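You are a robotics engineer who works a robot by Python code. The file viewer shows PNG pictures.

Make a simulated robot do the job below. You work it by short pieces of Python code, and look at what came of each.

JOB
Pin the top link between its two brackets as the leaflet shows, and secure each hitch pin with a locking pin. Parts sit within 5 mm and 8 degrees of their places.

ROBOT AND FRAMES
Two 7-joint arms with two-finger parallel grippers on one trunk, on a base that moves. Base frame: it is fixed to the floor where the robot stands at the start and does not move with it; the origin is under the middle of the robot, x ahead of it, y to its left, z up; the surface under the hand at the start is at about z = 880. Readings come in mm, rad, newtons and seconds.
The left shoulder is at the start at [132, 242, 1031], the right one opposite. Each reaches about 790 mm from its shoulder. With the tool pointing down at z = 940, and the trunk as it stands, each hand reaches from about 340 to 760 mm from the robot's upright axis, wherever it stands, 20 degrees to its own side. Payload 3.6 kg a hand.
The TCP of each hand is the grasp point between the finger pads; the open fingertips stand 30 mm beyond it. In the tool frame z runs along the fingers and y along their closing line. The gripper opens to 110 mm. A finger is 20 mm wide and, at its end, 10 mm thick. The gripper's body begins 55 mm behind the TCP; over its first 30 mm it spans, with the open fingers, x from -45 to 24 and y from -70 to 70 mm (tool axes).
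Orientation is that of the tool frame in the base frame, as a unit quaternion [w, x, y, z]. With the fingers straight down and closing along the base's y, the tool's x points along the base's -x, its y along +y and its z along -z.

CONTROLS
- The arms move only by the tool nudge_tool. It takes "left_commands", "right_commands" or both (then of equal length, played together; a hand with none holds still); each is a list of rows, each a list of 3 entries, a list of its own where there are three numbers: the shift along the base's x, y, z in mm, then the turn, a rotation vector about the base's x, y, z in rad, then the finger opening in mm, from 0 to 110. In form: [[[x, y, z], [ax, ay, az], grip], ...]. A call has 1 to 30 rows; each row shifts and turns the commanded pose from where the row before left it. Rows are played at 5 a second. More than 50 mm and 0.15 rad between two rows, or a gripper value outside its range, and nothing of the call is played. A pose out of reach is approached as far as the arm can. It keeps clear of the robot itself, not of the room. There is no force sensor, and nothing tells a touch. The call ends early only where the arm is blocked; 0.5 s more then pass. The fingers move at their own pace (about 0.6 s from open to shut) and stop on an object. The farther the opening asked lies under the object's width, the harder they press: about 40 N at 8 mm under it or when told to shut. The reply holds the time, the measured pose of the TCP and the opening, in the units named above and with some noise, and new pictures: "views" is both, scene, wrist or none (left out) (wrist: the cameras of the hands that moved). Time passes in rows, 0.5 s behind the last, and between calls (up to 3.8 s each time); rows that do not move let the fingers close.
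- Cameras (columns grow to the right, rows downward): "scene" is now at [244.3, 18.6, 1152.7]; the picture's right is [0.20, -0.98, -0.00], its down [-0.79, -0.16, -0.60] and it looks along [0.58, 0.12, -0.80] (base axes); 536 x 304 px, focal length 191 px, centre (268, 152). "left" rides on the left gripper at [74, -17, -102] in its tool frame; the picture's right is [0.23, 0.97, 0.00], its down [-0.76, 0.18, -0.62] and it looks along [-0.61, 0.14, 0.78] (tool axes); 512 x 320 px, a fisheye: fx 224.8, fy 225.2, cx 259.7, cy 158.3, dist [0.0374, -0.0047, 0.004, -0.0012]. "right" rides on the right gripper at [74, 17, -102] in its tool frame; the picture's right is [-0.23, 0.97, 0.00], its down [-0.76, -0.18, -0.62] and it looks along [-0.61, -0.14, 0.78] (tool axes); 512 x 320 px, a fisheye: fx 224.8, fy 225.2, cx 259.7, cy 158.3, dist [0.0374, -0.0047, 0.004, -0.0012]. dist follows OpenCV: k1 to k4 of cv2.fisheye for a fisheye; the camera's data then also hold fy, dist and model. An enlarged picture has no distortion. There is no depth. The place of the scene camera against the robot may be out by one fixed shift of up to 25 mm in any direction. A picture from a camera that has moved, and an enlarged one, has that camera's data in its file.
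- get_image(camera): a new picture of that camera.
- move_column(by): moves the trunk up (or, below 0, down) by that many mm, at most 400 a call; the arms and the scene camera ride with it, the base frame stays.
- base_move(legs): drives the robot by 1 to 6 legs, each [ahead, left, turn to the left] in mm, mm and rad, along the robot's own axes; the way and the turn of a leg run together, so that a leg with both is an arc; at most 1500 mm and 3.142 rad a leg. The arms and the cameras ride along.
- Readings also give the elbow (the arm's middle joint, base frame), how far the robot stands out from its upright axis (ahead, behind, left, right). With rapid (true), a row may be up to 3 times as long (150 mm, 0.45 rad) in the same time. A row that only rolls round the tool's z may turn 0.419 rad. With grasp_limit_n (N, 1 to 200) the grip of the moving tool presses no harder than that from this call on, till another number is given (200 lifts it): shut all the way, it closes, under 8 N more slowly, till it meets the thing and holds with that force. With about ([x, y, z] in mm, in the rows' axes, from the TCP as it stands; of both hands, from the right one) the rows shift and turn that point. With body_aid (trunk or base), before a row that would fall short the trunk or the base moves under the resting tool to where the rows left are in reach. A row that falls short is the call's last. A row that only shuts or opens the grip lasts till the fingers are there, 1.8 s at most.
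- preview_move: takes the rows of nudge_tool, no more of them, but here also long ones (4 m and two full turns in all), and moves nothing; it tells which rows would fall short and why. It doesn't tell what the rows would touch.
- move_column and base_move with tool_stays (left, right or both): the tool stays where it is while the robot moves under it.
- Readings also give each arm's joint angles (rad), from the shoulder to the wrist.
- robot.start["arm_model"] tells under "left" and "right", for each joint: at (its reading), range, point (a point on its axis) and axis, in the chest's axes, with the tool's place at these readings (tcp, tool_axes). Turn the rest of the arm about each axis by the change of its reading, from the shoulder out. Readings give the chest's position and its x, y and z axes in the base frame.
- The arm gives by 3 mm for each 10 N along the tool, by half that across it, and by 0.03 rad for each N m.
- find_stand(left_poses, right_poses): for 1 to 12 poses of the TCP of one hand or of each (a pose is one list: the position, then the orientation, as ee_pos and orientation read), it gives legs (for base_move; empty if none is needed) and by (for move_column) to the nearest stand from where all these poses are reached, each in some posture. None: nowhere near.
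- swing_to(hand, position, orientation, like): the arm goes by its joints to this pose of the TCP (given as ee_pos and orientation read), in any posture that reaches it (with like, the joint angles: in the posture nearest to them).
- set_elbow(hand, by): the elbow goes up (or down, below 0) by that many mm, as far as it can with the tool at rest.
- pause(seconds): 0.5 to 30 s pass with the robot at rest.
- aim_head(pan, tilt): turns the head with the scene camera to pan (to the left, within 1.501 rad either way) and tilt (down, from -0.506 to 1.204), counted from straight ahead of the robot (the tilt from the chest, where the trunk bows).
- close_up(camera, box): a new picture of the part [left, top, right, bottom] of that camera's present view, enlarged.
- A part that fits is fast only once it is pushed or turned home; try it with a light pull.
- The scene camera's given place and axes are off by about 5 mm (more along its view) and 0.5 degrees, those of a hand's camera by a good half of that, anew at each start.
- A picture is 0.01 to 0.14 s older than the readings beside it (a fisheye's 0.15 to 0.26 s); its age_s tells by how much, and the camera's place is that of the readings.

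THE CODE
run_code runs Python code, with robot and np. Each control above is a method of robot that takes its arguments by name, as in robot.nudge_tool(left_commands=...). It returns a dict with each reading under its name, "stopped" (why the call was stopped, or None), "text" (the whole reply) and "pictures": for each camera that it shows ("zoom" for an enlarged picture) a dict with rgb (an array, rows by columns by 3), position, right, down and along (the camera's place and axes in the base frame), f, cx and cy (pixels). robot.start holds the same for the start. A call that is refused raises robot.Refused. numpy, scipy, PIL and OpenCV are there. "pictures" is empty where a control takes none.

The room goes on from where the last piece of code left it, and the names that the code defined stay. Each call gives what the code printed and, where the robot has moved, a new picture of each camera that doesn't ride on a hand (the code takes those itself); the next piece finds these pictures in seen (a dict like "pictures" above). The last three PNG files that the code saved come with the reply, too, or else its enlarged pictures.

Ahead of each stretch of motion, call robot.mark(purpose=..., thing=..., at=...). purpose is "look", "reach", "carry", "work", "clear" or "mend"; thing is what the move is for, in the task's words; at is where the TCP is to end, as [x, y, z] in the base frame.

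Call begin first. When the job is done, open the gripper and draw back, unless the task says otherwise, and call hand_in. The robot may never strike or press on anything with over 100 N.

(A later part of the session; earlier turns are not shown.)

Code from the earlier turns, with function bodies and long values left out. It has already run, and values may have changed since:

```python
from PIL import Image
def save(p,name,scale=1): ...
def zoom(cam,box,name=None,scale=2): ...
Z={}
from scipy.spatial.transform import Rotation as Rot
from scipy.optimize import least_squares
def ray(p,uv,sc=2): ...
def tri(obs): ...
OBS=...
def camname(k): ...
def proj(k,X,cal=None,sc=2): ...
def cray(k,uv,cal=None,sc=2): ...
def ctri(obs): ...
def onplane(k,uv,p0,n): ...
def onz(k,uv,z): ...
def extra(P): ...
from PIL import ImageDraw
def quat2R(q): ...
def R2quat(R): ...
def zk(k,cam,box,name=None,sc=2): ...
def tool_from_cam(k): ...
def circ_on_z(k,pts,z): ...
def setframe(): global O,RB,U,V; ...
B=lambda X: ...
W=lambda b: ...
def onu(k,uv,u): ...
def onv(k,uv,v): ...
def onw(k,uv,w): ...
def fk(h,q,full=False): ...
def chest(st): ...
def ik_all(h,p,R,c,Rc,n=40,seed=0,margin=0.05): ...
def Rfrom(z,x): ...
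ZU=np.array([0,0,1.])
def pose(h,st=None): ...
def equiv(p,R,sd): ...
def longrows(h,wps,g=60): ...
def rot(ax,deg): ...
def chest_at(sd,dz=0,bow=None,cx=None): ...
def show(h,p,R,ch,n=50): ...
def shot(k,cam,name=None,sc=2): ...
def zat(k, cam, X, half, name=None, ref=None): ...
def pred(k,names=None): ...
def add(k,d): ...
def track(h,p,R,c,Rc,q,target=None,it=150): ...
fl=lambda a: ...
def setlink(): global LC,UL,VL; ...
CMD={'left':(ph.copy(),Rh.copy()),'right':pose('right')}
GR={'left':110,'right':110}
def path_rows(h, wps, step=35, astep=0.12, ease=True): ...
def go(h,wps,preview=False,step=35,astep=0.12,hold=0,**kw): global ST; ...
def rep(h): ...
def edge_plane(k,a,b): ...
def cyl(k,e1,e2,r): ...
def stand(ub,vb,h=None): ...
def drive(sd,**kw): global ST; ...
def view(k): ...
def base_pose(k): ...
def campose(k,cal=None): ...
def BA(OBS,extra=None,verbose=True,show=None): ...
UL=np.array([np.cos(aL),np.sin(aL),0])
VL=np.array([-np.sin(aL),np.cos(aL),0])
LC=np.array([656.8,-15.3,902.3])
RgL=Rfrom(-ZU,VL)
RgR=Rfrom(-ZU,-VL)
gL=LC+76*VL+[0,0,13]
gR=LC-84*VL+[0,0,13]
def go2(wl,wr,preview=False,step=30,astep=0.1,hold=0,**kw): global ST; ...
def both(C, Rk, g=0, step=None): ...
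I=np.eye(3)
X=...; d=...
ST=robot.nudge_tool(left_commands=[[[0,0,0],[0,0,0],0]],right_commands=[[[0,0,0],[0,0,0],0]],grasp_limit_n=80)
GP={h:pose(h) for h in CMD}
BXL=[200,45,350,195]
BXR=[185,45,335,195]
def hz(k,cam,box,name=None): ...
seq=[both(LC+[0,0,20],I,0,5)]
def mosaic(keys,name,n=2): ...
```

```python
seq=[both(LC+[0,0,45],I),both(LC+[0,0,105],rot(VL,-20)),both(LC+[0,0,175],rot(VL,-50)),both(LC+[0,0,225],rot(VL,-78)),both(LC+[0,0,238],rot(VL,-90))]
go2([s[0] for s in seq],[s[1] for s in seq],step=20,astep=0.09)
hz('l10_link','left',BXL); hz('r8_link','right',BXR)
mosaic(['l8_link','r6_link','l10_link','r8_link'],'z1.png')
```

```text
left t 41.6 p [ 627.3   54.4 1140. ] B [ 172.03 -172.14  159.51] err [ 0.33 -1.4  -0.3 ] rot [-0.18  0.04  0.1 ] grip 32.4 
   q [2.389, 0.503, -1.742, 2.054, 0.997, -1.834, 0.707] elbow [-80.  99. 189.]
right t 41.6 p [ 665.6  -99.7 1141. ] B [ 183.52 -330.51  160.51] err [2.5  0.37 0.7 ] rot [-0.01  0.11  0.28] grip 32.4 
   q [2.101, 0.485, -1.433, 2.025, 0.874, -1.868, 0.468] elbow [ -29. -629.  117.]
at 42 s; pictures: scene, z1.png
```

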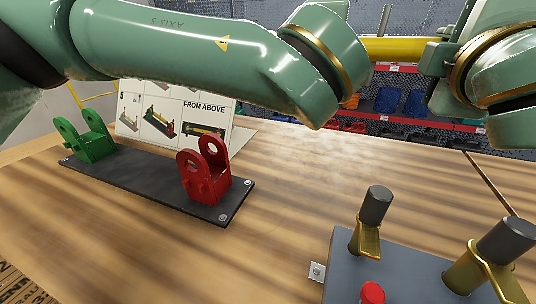

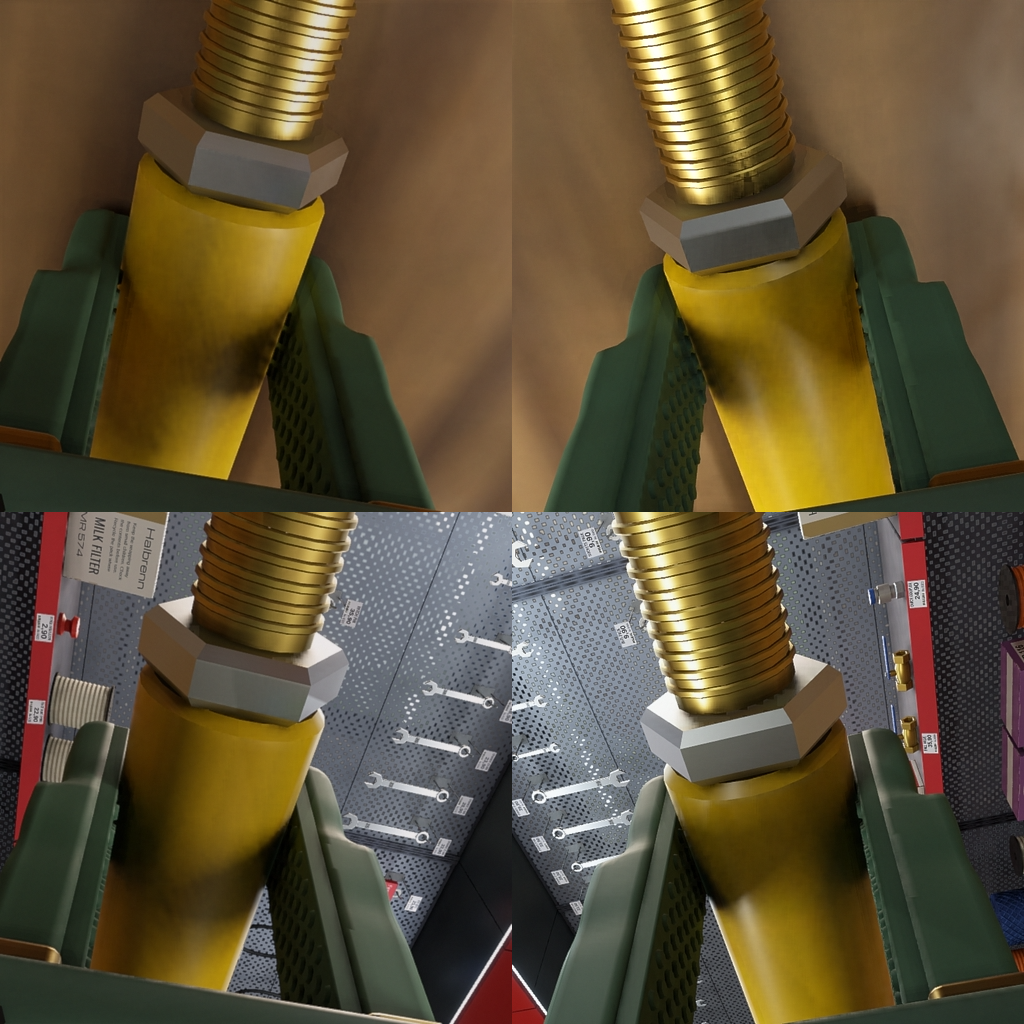

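```python
shot('s10','scene','s.png')
for h,uv in (('left',(624,260)),('right',(1010,300))):
    c,Rc=chest(ST); x,R,pts,axs=fk(h,ST[h+'_joint angles'],True); pts=pts@Rc.T+c; axs=axs@Rc.T
    print(h,'tcp',B(c+Rc@x),'J5',B(pts[4]),axs[4]@RB,'J6',B(pts[5]),axs[5]@RB)
    for u_ in (-80,-50,-20,10): print('  ',onu('s10',uv,u_))
print(B(campose('s10')[0]))
```

```text
left tcp [ 171.75 -171.53  160.46] J5 [-40.25  10.06 185.12] [-0.11  0.99  0.13] J6 [ -17.94 -182.89  160.42] [-0.53  0.53 -0.66]
   [ -80.   -201.41  143.71]
   [ -50.   -197.19  128.38]
   [ -20.   -192.97  113.06]
   [  10.   -188.76   97.73]
right tcp [ 181.65 -331.25  160.51] J5 [  -2.15 -536.88  135.77] [-0.03  0.99  0.13] J6 [  -8.01 -342.68  160.49] [0.48 0.42 0.77]
   [ -80.   -286.58  149.67]
   [ -50.   -306.67  136.04]
   [ -20.   -326.77  122.42]
   [  10.   -346.86  108.79]
[-185.12 -216.18  197.41]
at 42 s; pictures: s.png
```

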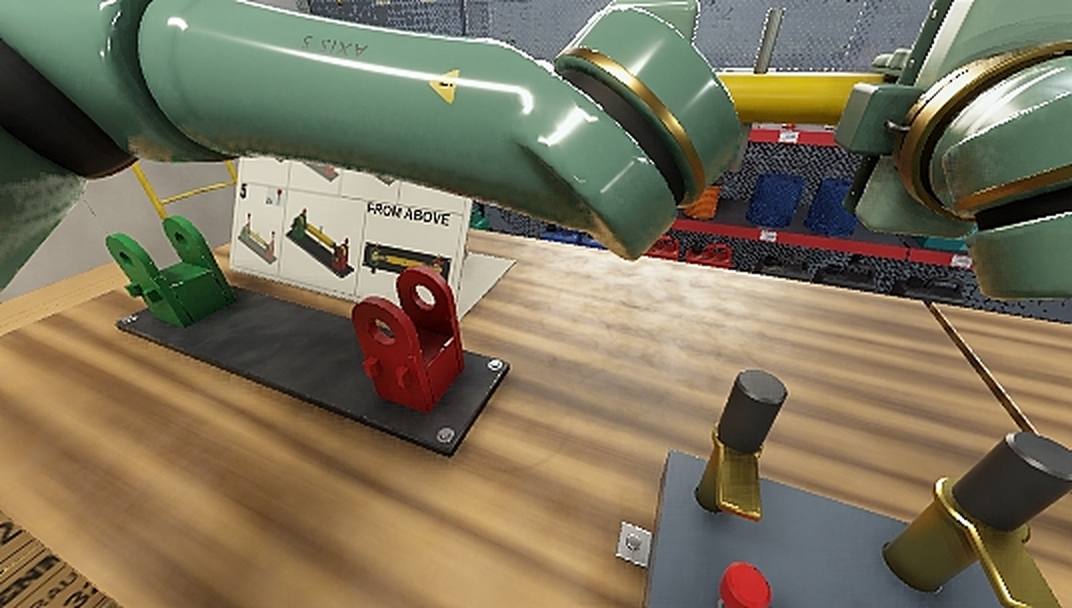

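```python
def linkpose():
    # link centre and turn from both hands' readings
    pL,RL=pose('left'); pR,RR=pose('right')
    a_=pL+RL@[0,0,12.5]; b_=pR+RR@[0,0,12.5]; d=(a_-b_)/np.linalg.norm(a_-b_)
    bore=-(RL@GP['left'][1].T@ZU+RR@GP['right'][1].T@ZU)/2
    return a_,b_,d,bore
robot.mark(purpose='carry',thing='top link',at=fl(W([20,257,-12])))
ST=robot.aim_head(pan=0.08,tilt=0.5)
OFF={h:(CMD[h][0]-pose(h)[0]) for h in CMD}; print(OFF)
b0=np.array(ST['robot x, y, heading']); C0={h:CMD[h] for h in CMD}
drive(stand(-705,130,0.165))
b1=np.array(ST['robot x, y, heading']); Rz=Rot.from_euler('z',b1[2]-b0[2]).as_matrix()
for h in CMD:
    CMD[h]=(Rz@(C0[h][0]-[b0[0],b0[1],0])+[b1[0],b1[1],0],Rz@C0[h][1]); rep(h)
shot('l11','left','l.png'); shot('r9','right','r.png')
```

```text
{'left': array([-1.03, -0.7 ,  0.9 ]), 'right': array([-3.1 ,  0.83,  0.9 ])}
base [-286.9, 200.1, 0.162] want [-288.38  202.71    0.17] None B [-704.  127. -980.]
left t 46.2 p [ 318.8  391.3 1138.4] B [-74.56 212.39 157.91] err [0. 0. 0.] rot [0. 0. 0.] grip 32.4 
   q [2.388, 0.501, -1.742, 2.054, 0.997, -1.838, 0.709] elbow [-316.  488.  185.]
right t 46.2 p [ 348.9  235.  1139.5] B [-71.53  53.25 159.01] err [0. 0. 0.] rot [0. 0. 0.] grip 32.4 
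   q [2.1, 0.483, -1.433, 2.023, 0.873, -1.869, 0.469] elbow [-292. -235.  114.]
left t 46.2 p [ 318.8  391.3 1138.4] B [-74.56 212.39 157.91] err [ 0.01  2.07 -1.9 ] rot [-0.01  0.11  0.32] grip 32.4 
   q [2.388, 0.501, -1.742, 2.054, 0.997, -1.838, 0.709] elbow [-316.  488.  185.]
right t 46.2 p [ 348.9  235.  1139.5] B [-71.53  53.25 159.01] err [-0.22  2.87 -0.8 ] rot [0.15 0.19 0.14] grip 32.4 
   q [2.1, 0.483, -1.433, 2.023, 0.873, -1.869, 0.469] elbow [-292. -235.  114.]
at 46 s; pictures: scene, l.png, r.png
```

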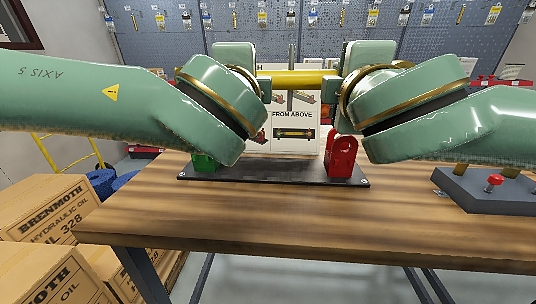

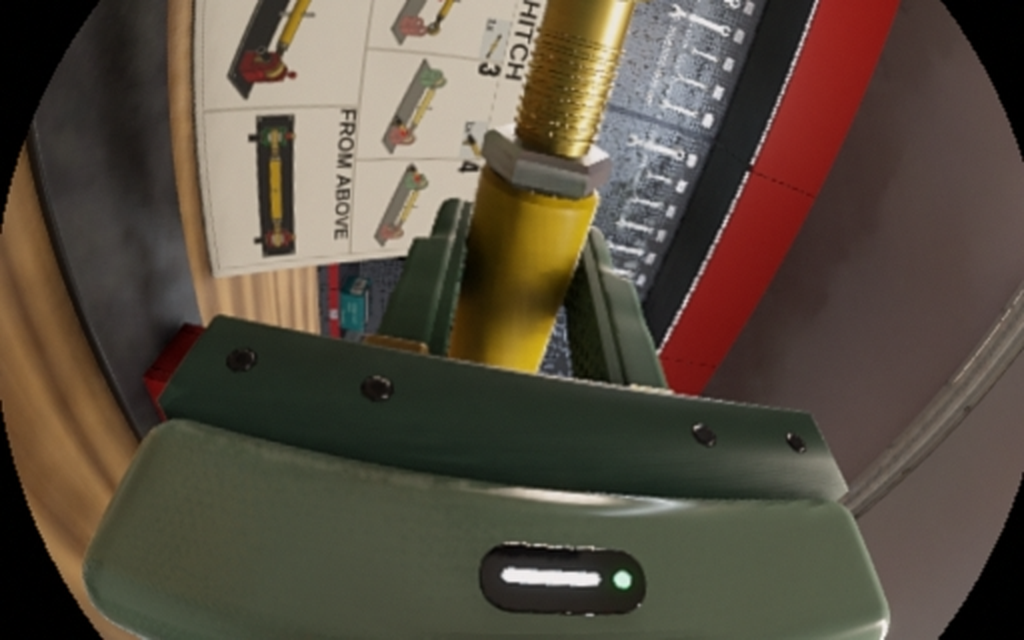

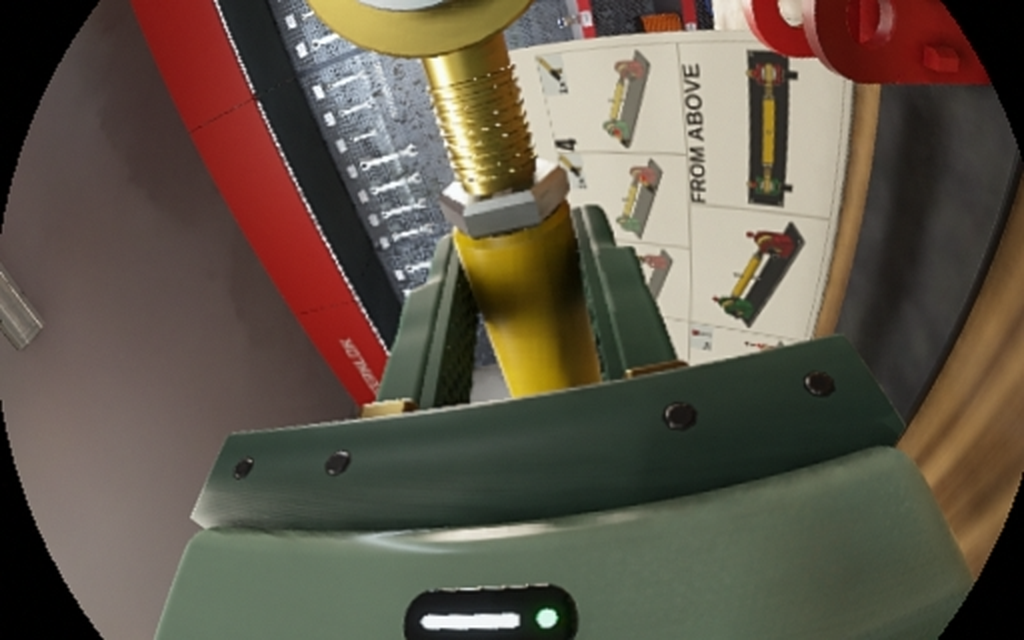

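```python
hz('r9_red','right',[350,0,512,50],'z1.png'); pred('r9_red')
zk('s11_red','scene',[295,130,395,195],'z2.png'); pred('s11_red')
zk('s11_green','scene',[160,140,250,190],'z3.png'); pred('s11_green')
```

```text
r9_red {'boltB': (659, 288), 'red_nl': (820, 776), 'red_hole_n': (423, 722), 'red_hole_f': (239, 741), 'eyeL': (233, 468)}
s11_red {'boltA': (713, 475), 'boltB': (604, 291), 'red_nr': (585, 444), 'red_nl': (367, 436), 'red_hole_n': (534, 160), 'red_hole_f': (479, 69), 'eyeL': (557, 74)}
s11_green {'boltC': (259, 405), 'green_hole_n': (460, 44), 'green_nr': (657, 389)}
at 46 s; pictures: z1.png, z2.png, z3.png
```

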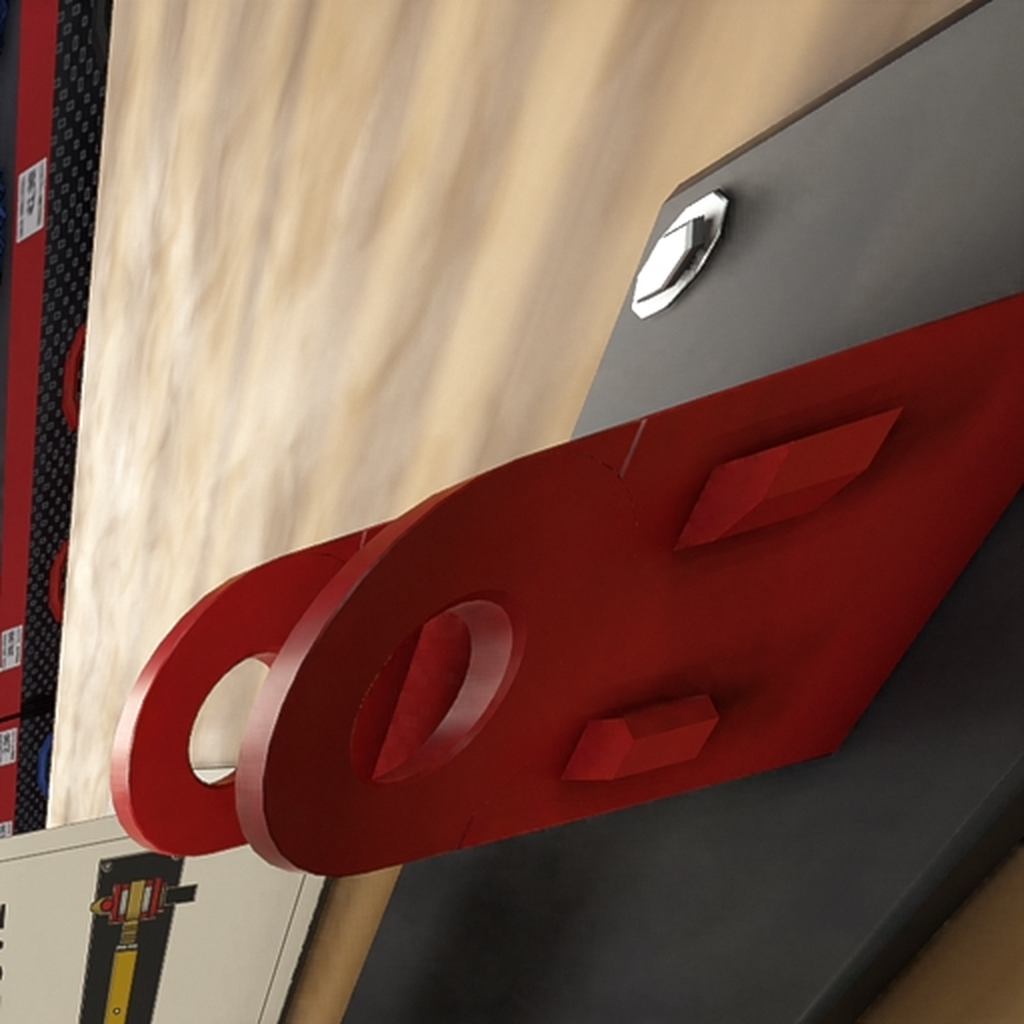

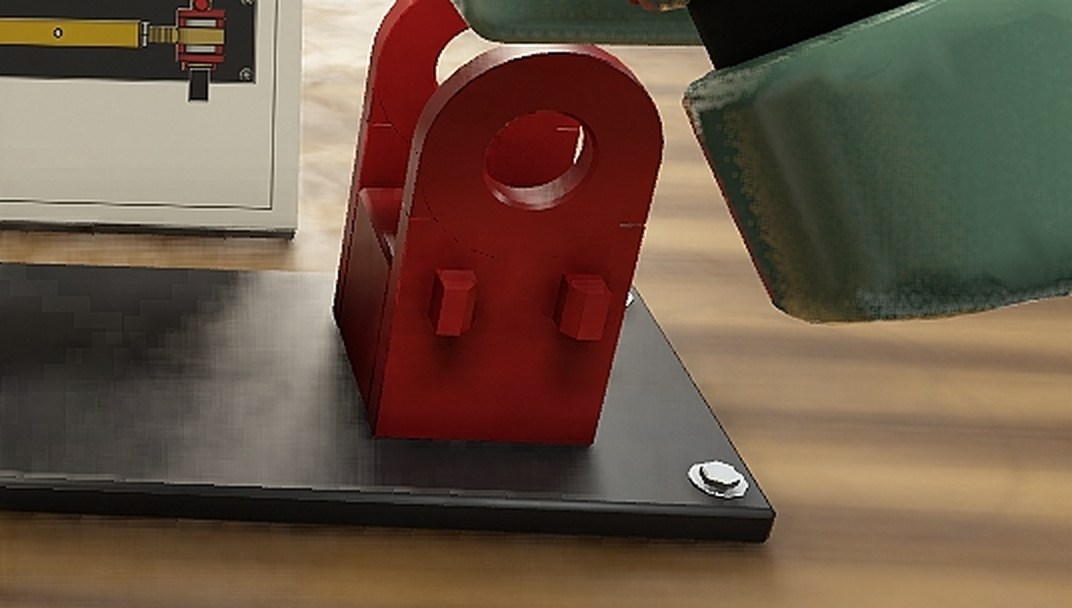

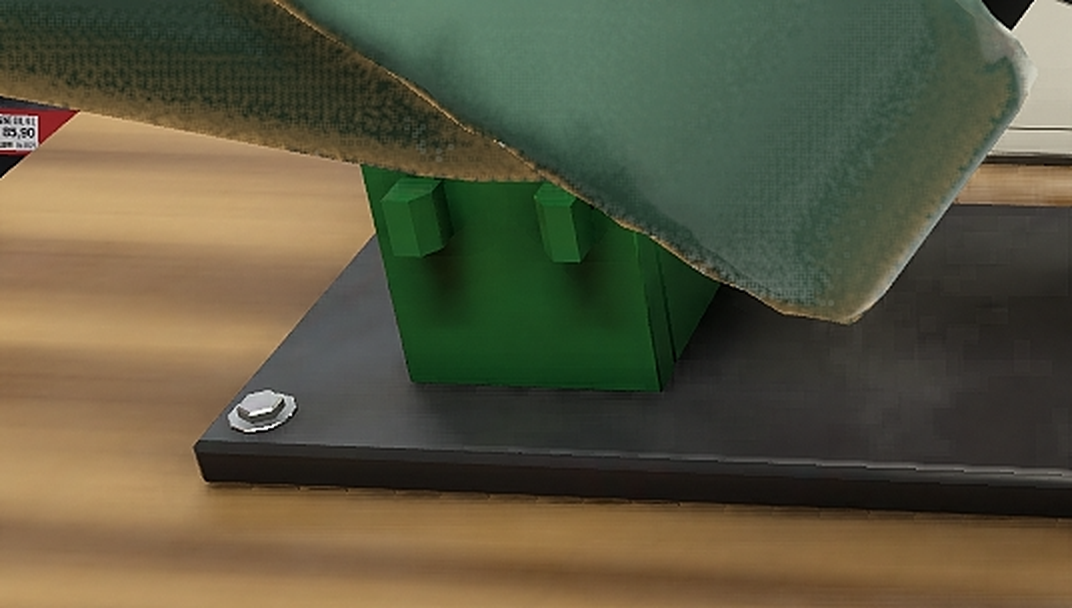

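```python
add('r9_red',{'boltB':(667,259),'red_nl':(834,751),'red_hole_n':(433,693)})
add('s11_red',{'boltA':(718,473),'red_nr':(593,444),'red_nl':(375,435),'red_hole_n':(541,160)})
add('s11_green',{'boltC':(261,403),'green_nr':(661,391)})
def extra(P):
    g=lambda a,b,s=0.25:(P[a][2]-P[b][2])/s
    v=P['green_nr']-P['red_nr']; v=v/np.linalg.norm(v); u=np.array([v[1],-v[0],0])
    du=lambda a,b,s=0.25:(P[a]-P[b])@u/s
    dv=lambda a,b,s=0.25:(P[a]-P[b])@v/s
    return [g('boltA','boltB'),g('boltA','boltC'),g('red_nr','red_nl'),g('red_nr','green_nr'),g('red_hole_n','red_hole_f'),g('green_hole_n','green_hole_f'),g('green_hole_n','red_hole_n'),g('blk_nl','blk_nr'),g('blk_nl','blk_fl'),g('lockL','lockR'),
            du('red_nl','red_nr'),du('red_hole_n','red_nr'),du('green_hole_n','red_nr'),du('green_hole_f','red_hole_f'),du('boltA','boltC'),dv('red_hole_n','red_hole_f'),dv('green_hole_n','green_hole_f'),dv('boltA','boltB')]
P=BA(OBS,extra,show=['red_hole_n','red_hole_f','green_hole_n','green_hole_f','pinR','pinL','eyeL','eyeR','blk_nl0']); setframe()
print(B(P['green_hole_n']),B(P['red_hole_f']),np.linalg.norm(P['eyeL']-P['eyeR']))
print('thick',onv('r0_red',(407,538),-30),onv('r0_red',(404,565),-30),onv('l1_red',(483,508),-30),onv('l1_red',(467,542),-30),onv('l1_red',(369,730),-30),onv('l1_red',(354,761),-30))
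a_,b_,d,bore=linkpose(); print(B(a_),B(b_),d@RB,bore@RB)
```

```text
L [-0.15  4.25  0.43] [ 0.07 -0.05 -0.04]
R [-1.74  0.25  2.8 ] [-0.18 -0.12  0.48]
S [-3.66 -1.39 13.75] [ 0.34 -0.59  0.25]
T [-0.67  8.02 -3.92] F [-0.19  0.07 -1.87] [0.19 0.09 0.18 0.15 0.17 0.14 0.17 0.14]
  view l0 [-0.83  0.72  0.19] [-0.06  0.04 -0.05]
  view l1 [-1.14  0.29  0.57] [-0.03 -0.08 -0.01]
  view l2 [ 0.54 -0.39 -0.74] [ 0.09 -0.05  0.05]
  view l6 [-0.03  0.21  0.36] [-0.02  0.02 -0.02]
  view r0 [ 0.14 -0.69  0.31] [ 0.   -0.03 -0.05]
  view r3 [ 0.58  0.32 -1.21] [0.   0.1  0.02]
  view r9 [0.24 1.03 0.64] [-0.05 -0.01  0.06]
  view s1 [-0.17 -0.04 -0.32] [-0.03 -0.04  0.01]
  view s11 [-0.12 -0.02  0.49] [ 0.01  0.   -0.01]
  view s2 [ 0.16  0.01 -0.05] [0.04 0.01 0.01]
red_hole_n [429.29 193.53 980.8 ] [0.19 0.37 0.09 0.22 0.46 0.2 ]
red_hole_f [485.45 203.31 980.82] [0.3  0.18 0.21 0.17]
green_hole_n [367.77 548.83 980.74] [0.18 0.15]
green_hole_f [423.89 558.52 980.69] [0.29 0.2 ]
pinL [ 467.26  -73.33 1030.03] [0.55 0.47 0.29 0.34 0.33 0.24]
pinR [ 486.18 -181.18 1030.09] [0.06 0.23 0.15 0.06 0.36]
blk_nl0 [374.87 -59.52 882.22] [0.51 0.09 0.2  0.27]
eyeL [618.79 159.57 925.43] [0.45 0.13 0.08 0.26]
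eyeR [ 695.8  -191.43  925.17] [0.31 0.23 0.18]
O [429.29 193.53 980.8 ] angle 9.828223490943401
[  0.03 360.59  -0.07] [57.    0.05  0.02] 359.35287429961176
thick [  0.63 -30.   -18.16] [  8.69 -30.   -17.44] [  0.51 -30.   -18.08] [  8.33 -30.   -17.63] [ 56.87 -30.   -17.98] [ 65.37 -30.   -17.67]
[-62.62 214.04 157.57] [-59.64  54.86 158.66] [-0.02  1.   -0.01] [ 1.    0.02 -0.01]
at 46 s; pictures: none, as the robot has not moved
```

```python
off={}
for h,k,pts in (('left','l7_link',((420,499),(637,542))),('right','r5_link',((383,572),(598,530)))):
    p_,R_=Z[k]['tool']; Q=[R_.T@(onplane(k,uv,p_+R_@[0,0,12.5-16],R_[:,2])-p_) for uv in pts]; print(h,Q); off[h]=np.mean([q[0] for q in Q])
sep=np.linalg.norm(GP['left'][0]-GP['right'][0]); half=(sep+off['left']+off['right'])/2
print('sep',sep,'nut at',half,'left at',half-off['left'],'right at',-(half-off['right']))
dL=half-off['left']; dR=-(half-off['right'])
def hold_poses(cb,g=0,step=None):
    ex=() if step is None else (step,)
    return (W(np.array(cb)+[-12.5,dL,0]),Rfrom(U,V),g)+ex,(W(np.array(cb)+[-12.5,dR,0]),Rfrom(U,-V),g)+ex
robot.mark(purpose='carry',thing='top link',at=fl(W([20,180+dL,-11])))
CMD['left']=pose('left'); CMD['right']=pose('right')
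seq=[hold_poses([10,172,120]),hold_poses([32.7,180.2,68])]
go2([s[0] for s in seq],[s[1] for s in seq],preview=True,step=20)
```

```text
left [array([30.69, -9.53, -3.5 ]), array([31.24,  8.5 , -3.5 ])]
right [array([24.04, -8.94, -3.5 ]), array([23.55,  8.73, -3.5 ])]
sep 159.80779079882183 nut at 107.2846993432866 left at 76.31713482659299 right at -83.49065597222884
8 every row is in reach
at 46 s; pictures: scene
```

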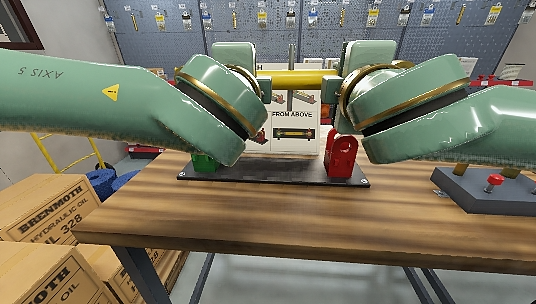

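```python
go2([s[0] for s in seq],[s[1] for s in seq],step=20)
a_,b_,d,bore=linkpose(); print(B(a_),B(b_),d@RB*100,bore@RB*100)
hz('r10_red','right',[190,0,480,40],'z1.png'); pred('r10_red')
hz('l12_green','left',[60,0,350,40],'z2.png'); pred('l12_green')
shot('s12','scene','s.png')
```

```text
left t 48.1 p [ 404.   448.9 1048.1] B [ 18.67 255.94  67.3 ] err [-1.41 -0.83 -0.7 ] rot [ 0.1   0.12 -0.31] grip 32.4 
   q [2.187, 0.559, -1.894, 1.817, 0.536, -1.424, 0.634] elbow [-305.  509.  126.]
right t 48.1 p [ 433.5  291.2 1047.9] B [20.82 95.52 67.1 ] err [ 0.81 -1.07 -0.9 ] rot [0.23 0.02 0.04] grip 32.4 
   q [1.955, 0.29, -1.6, 1.625, 0.525, -1.58, 0.483] elbow [-270. -179.   74.]
[ 31.17 255.87  67.27] [33.32 95.53 67.1 ] [-1.34 99.99  0.11] [100.    -0.34  -0.37]
r10_red {'red_hole_n': (617, 65), 'red_hole_f': (369, 320), 'eyeL': (406, 99)}
l12_green {'green_hole_f': (506, 212)}
at 48 s; pictures: scene, z1.png, z2.png, s.png
```

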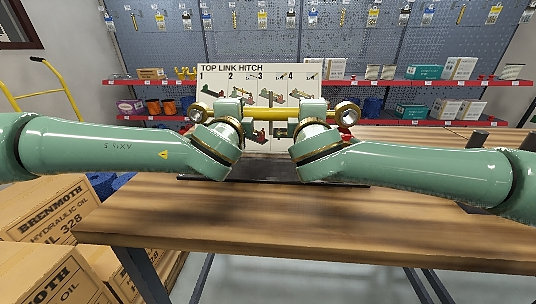

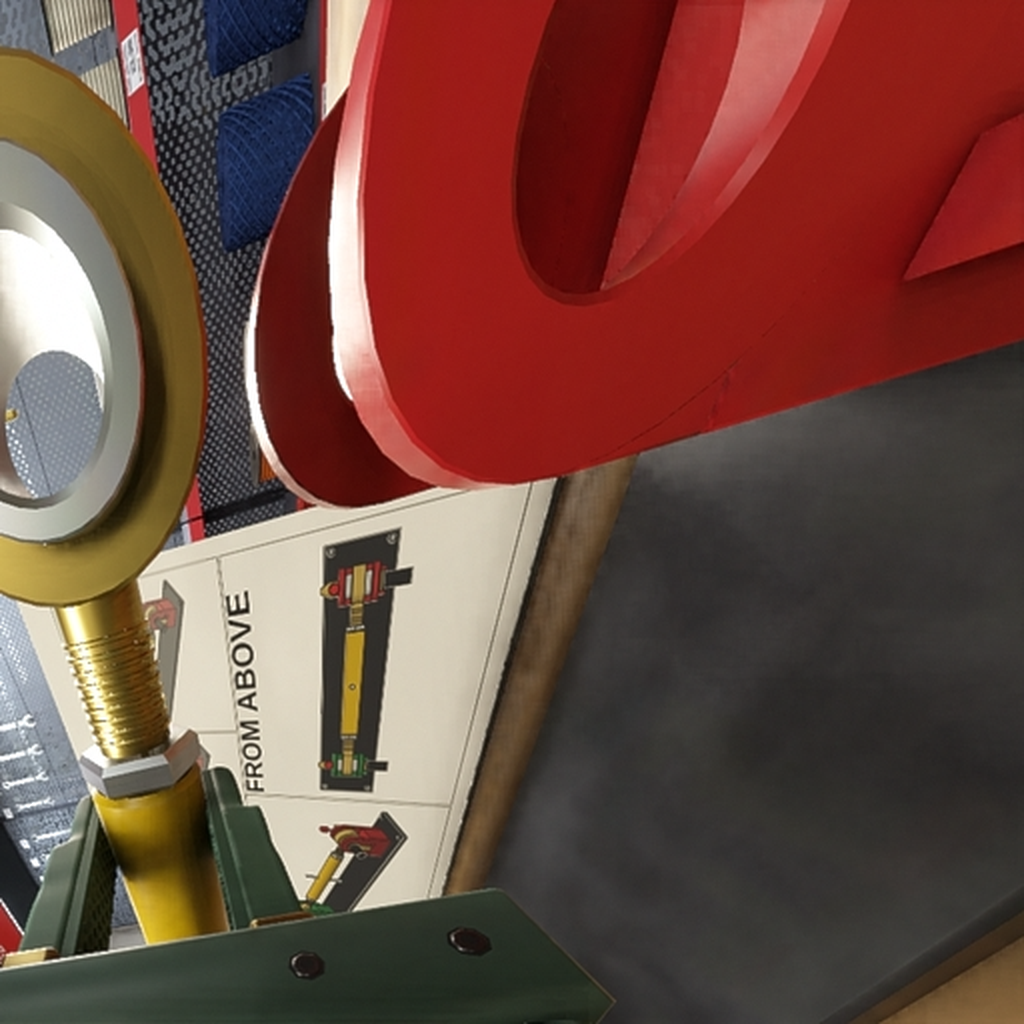

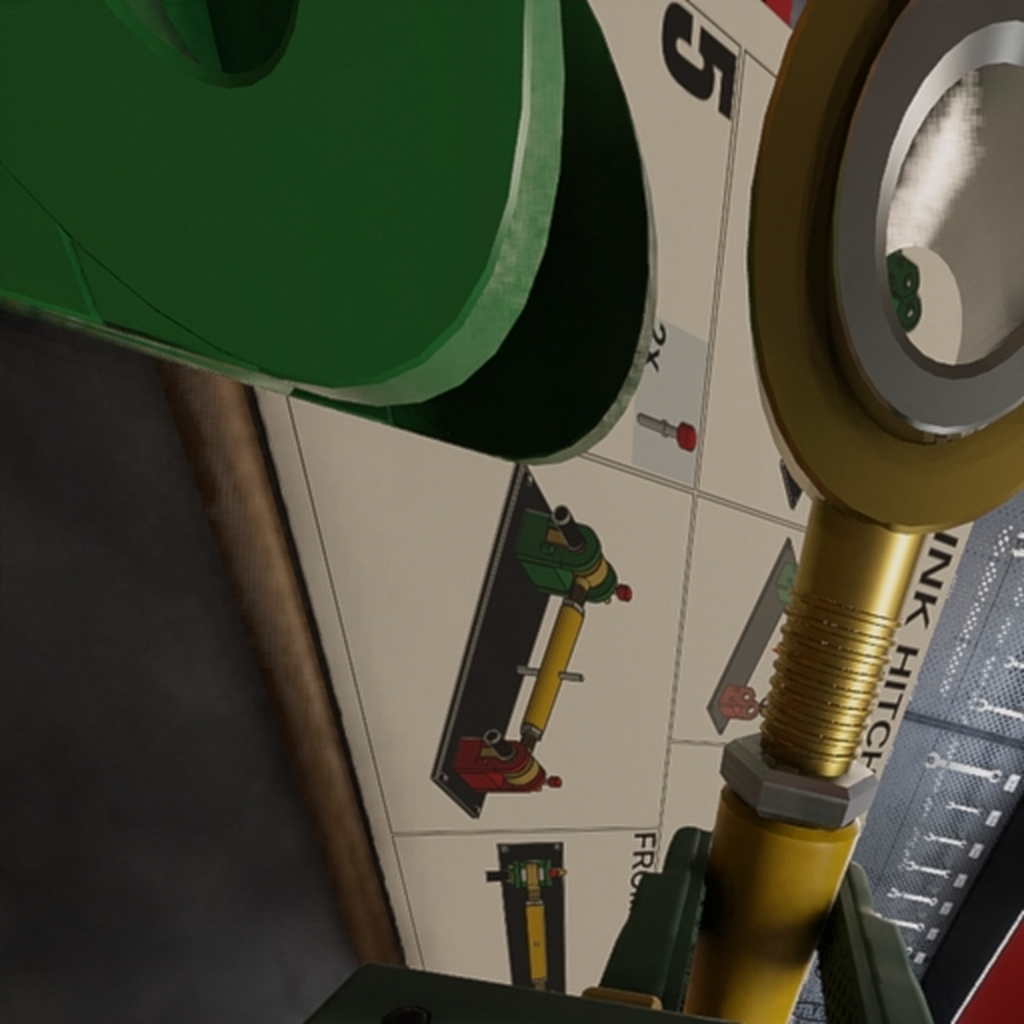

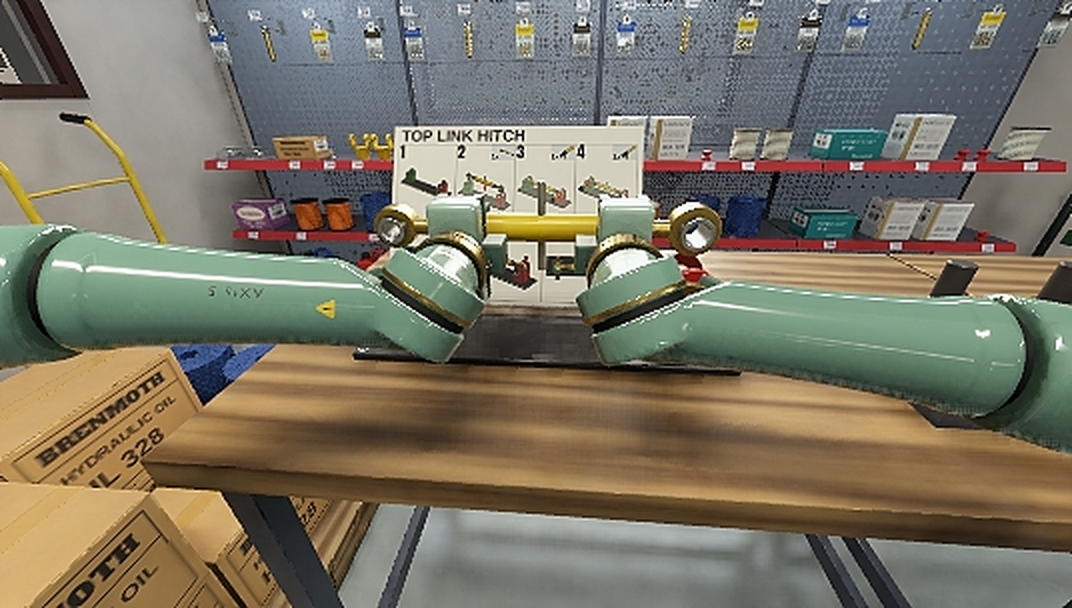

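```python
def circ(cb,r,n=90,a0=0,a1=2*np.pi,axis='u'):
    t=np.linspace(a0,a1,n); cb=np.array(cb,float)
    if axis=='u': return np.array([W(cb+[0,r*np.cos(a),r*np.sin(a)]) for a in t])
    return np.array([W(cb+[r*np.cos(a),r*np.sin(a),0]) for a in t])
def overlay(k,curves,name,sc=2):
    im=Image.fromarray(Z[k]['rgb'].astype(np.uint8)); im=im.resize((im.width*sc,im.height*sc),Image.LANCZOS); dr=ImageDraw.Draw(im)
    for cv,col in curves:
        for uv in proj(k,np.atleast_2d(cv),sc=sc): dr.ellipse([uv[0]-1.3,uv[1]-1.3,uv[0]+1.3,uv[1]+1.3],fill=col)
    im.save(name)
def fitcirc(k,pts,r,u0,fix_u=False):
    def f(x):
        u=u0 if fix_u else x[0]; rr=x[0] if fix_u else r
        Q=np.array([onu(k,p,u) for p in pts]); return np.hypot(Q[:,1]-x[1],Q[:,2]-x[2])-rr
    Q=np.array([onu(k,p,u0) for p in pts]); 
    A=np.c_[2*Q[:,1],2*Q[:,2],np.ones(len(Q))]; s0=np.linalg.lstsq(A,Q[:,1]**2+Q[:,2]**2,rcond=None)[0]
    s=least_squares(f,[r if fix_u else u0,s0[0],s0[1]]); return s.x,np.abs(s.fun).max().round(2)
hz('r10_eye','right',[110,0,400,30]); hz('l12_eye','left',[140,0,430,30])
def ends():
    a_,b_,d,bore=linkpose(); c=a_+(b_-a_)*dL/(dL-dR); return B(c-179.8*d),B(c+179.8*d)
eR,eG=ends(); print(eR,eG)
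def model(v0,e,rh,rb,rr):
    return [(circ([0,v0,0],29.5),'cyan'),(circ([0,v0,0],rh+1.3),'cyan'),(circ([8.3,v0,0],30),'blue'),(circ([57,v0,0],29.5),'cyan'),(circ(e+[-22,0,0],rb),'magenta'),(circ(e+[-22,0,0],rh+1),'magenta'),(circ(e+[-10,0,0],rr),'lime'),(circ(e+[22,0,0],rh),'red')]
overlay('r10_red',model(0,eR,13.3,19,30),'z1.png'); overlay('l12_green',model(360.5,eG,10,15.7,25),'z2.png'); overlay('r10_eye',model(0,eR,13.3,19,30),'z3.png')
```

```text
[34.61 -0.49 67.  ] [ 29.79 359.08  67.39]
at 48 s; pictures: z1.png, z2.png, z3.png
```

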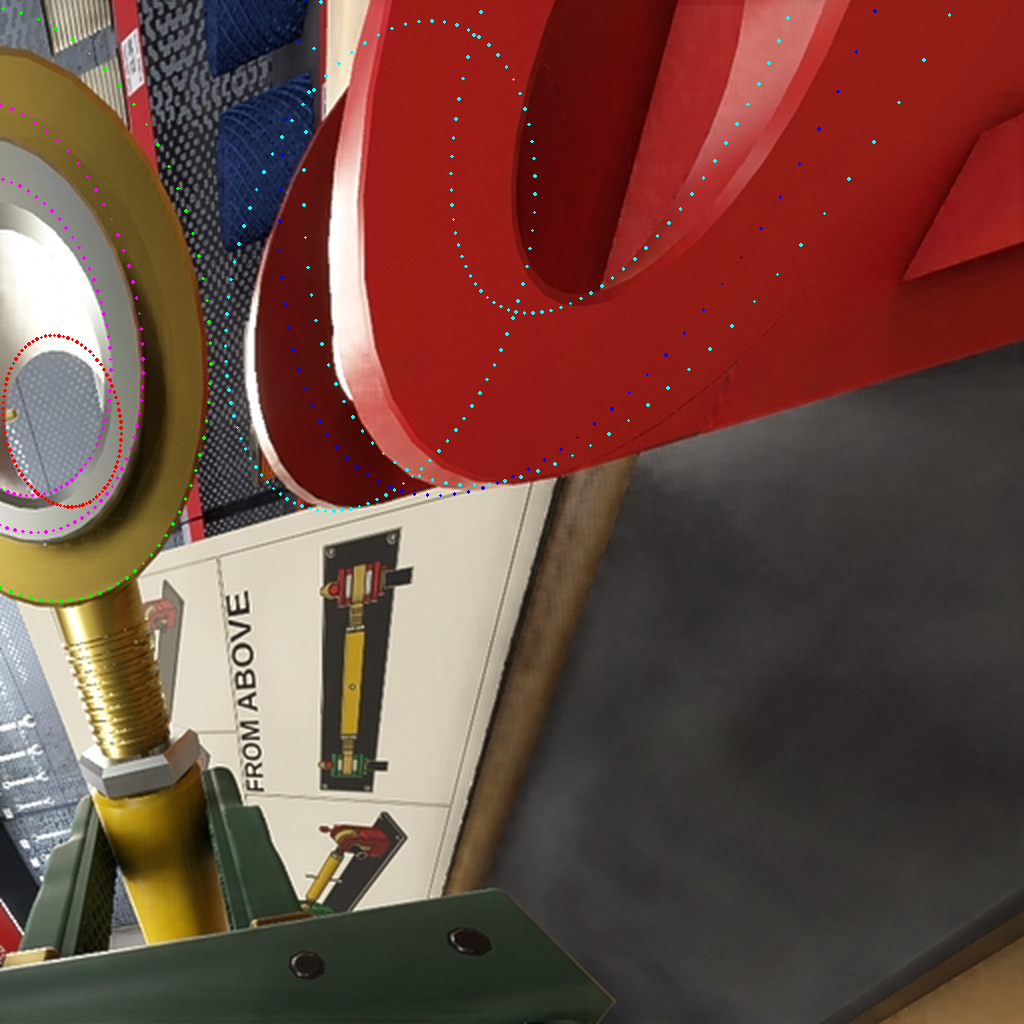

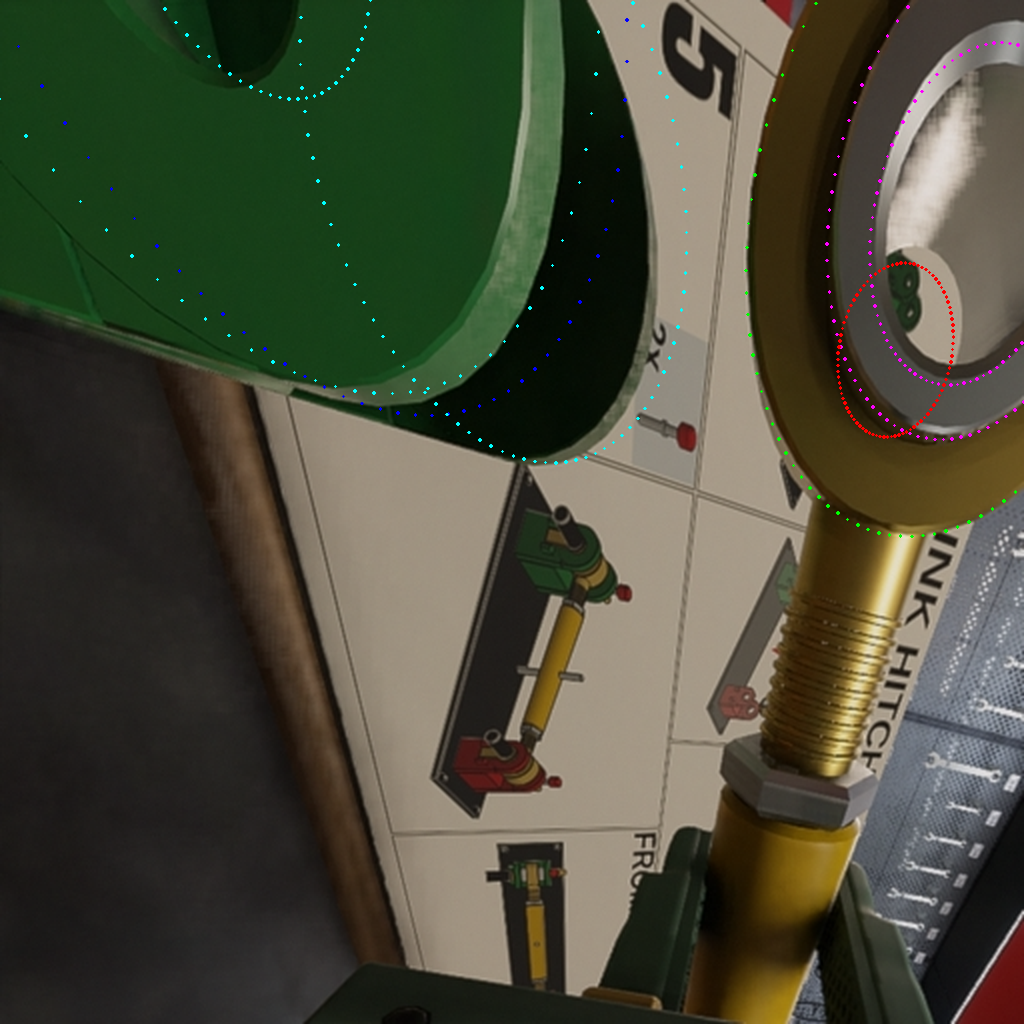

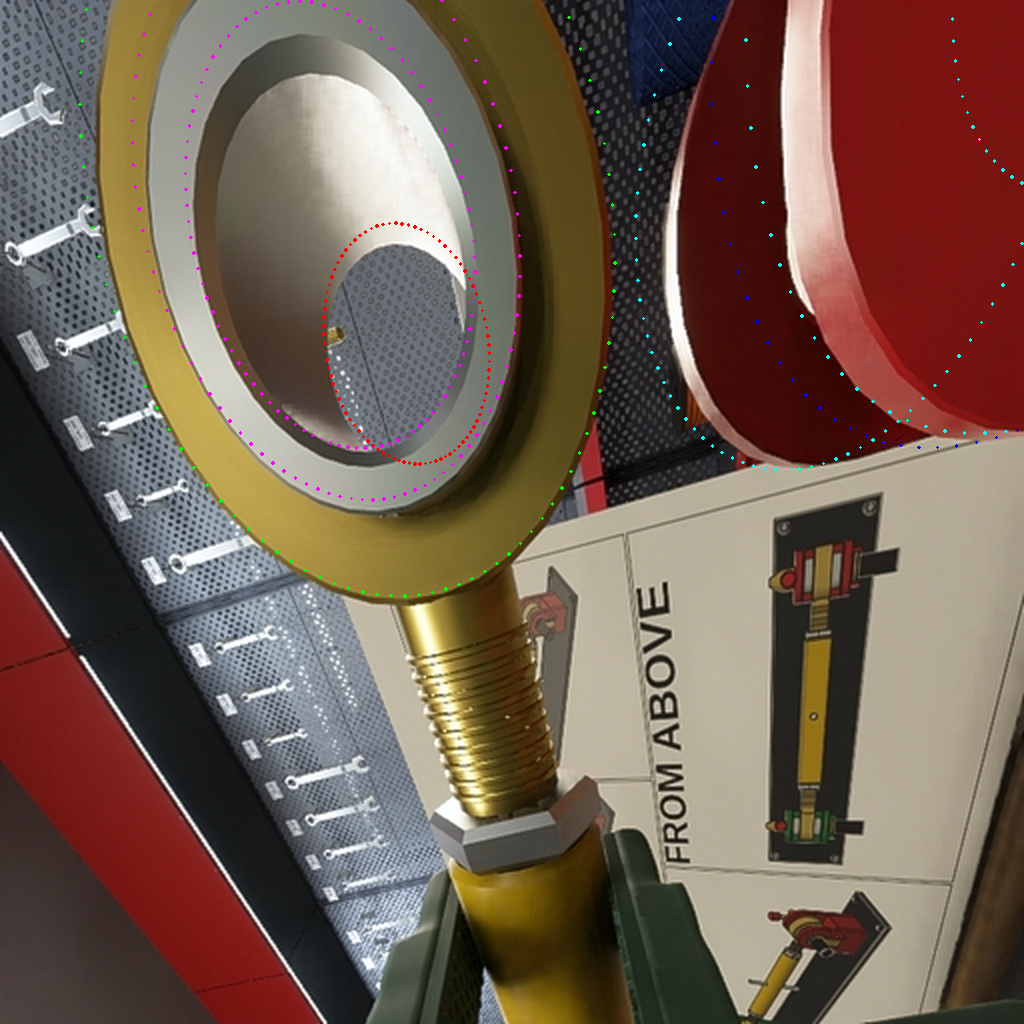

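```python
earR=[(388,0),(371,130),(365,250),(385,400),(420,455),(480,482),(560,473),(622,452),(730,370),(830,262)]
holeR=[(545,0),(520,110),(513,200),(530,275),(585,305),(650,285),(740,205),(800,115),(850,0)]
farR=[(345,95),(300,165),(270,245),(254,330),(258,400),(280,465),(315,498),(350,506),(400,500)]
print('red ear',fitcirc('r10_red',earR,29.3,0),fitcirc('r10_red',earR,29.3,0,True))
print('red hole',fitcirc('r10_red',holeR,14.6,0),fitcirc('r10_red',holeR,14.6,0,True))
print('red far',fitcirc('r10_red',farR,29.6,57),fitcirc('r10_red',farR,29.6,57,True))
ballR=[(165,30),(150,170),(170,315),(230,440),(310,500),(385,511),(460,475),(505,385),(517,280),(503,170),(465,70),(420,5)]
boreR=[(300,35),(240,62),(200,150),(196,250),(230,360),(300,443),(375,465),(440,430),(475,340),(465,220),(420,115),(360,52)]
print('ball R',fitcirc('r10_eye',ballR,18.3,12),fitcirc('r10_eye',ballR,18.3,12.6,True),fitcirc('r10_eye',boreR,14.5,12.6,True))
ringR=[(112,20),(101,190),(130,370),(200,510),(310,588),(400,603),(500,572),(570,480),(605,330),(598,170),(565,60)]
print('ring R',fitcirc('r10_eye',ringR,29.3,24),fitcirc('r10_eye',ringR,29.3,24.6,True))
earG=[(524,0),(522,90),(510,180),(490,260),(465,315),(430,355),(385,380),(330,389),(240,365),(150,305),(65,232),(0,163)]
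farG=[(592,0),(622,80),(642,170),(648,260),(640,340),(617,400),(580,444),(540,461),(480,455)]
print('green ear',fitcirc('l12_green',earG,29.3,0),fitcirc('l12_green',earG,29.3,0,True))
print('green far',fitcirc('l12_green',farG,29.6,57),fitcirc('l12_green',farG,29.6,57,True))
overlay('l12_eye',model(360.5,eG,10,15.7,25),'z2.png')
print(B(campose('r10_red')[0]),B(campose('l12_green')[0]))
zk('s12_R','scene',[310,95,400,146],'z1.png'); zk('s12_G','scene',[160,95,250,146],'z3.png')
```

```text
red ear (array([ 1.85,  1.68, -6.49]), np.float64(0.49)) (array([28.62,  2.22, -5.13]), np.float64(0.48))
red hole (array([ 1.04,  0.86, -6.55]), np.float64(0.66)) (array([14.39,  1.19, -5.78]), np.float64(0.63))
red far (array([58.05,  0.95, -6.25]), np.float64(0.52)) (array([29.36,  1.14, -5.79]), np.float64(0.51))
ball R (array([10.25,  1.72, 66.98]), np.float64(0.65)) (array([18.78,  1.13, 67.36]), np.float64(0.67)) (array([14.28,  1.16, 67.31]), np.float64(0.21))
ring R (array([23.23,  1.93, 67.82]), np.float64(1.74)) (array([29.67,  1.64, 68.03]), np.float64(1.77))
green ear (array([  3.41, 359.67,  -7.42]), np.float64(0.27)) (array([ 28.17, 358.45,  -5.14]), np.float64(0.26))
green far (array([ 55.6 , 359.09,  -5.98]), np.float64(0.21)) (array([ 29.89, 359.4 ,  -6.55]), np.float64(0.21))
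[-79.05  24.34  52.44] [-85.8  327.76  52.17]
at 48 s; pictures: z2.png, z1.png, z3.png
```

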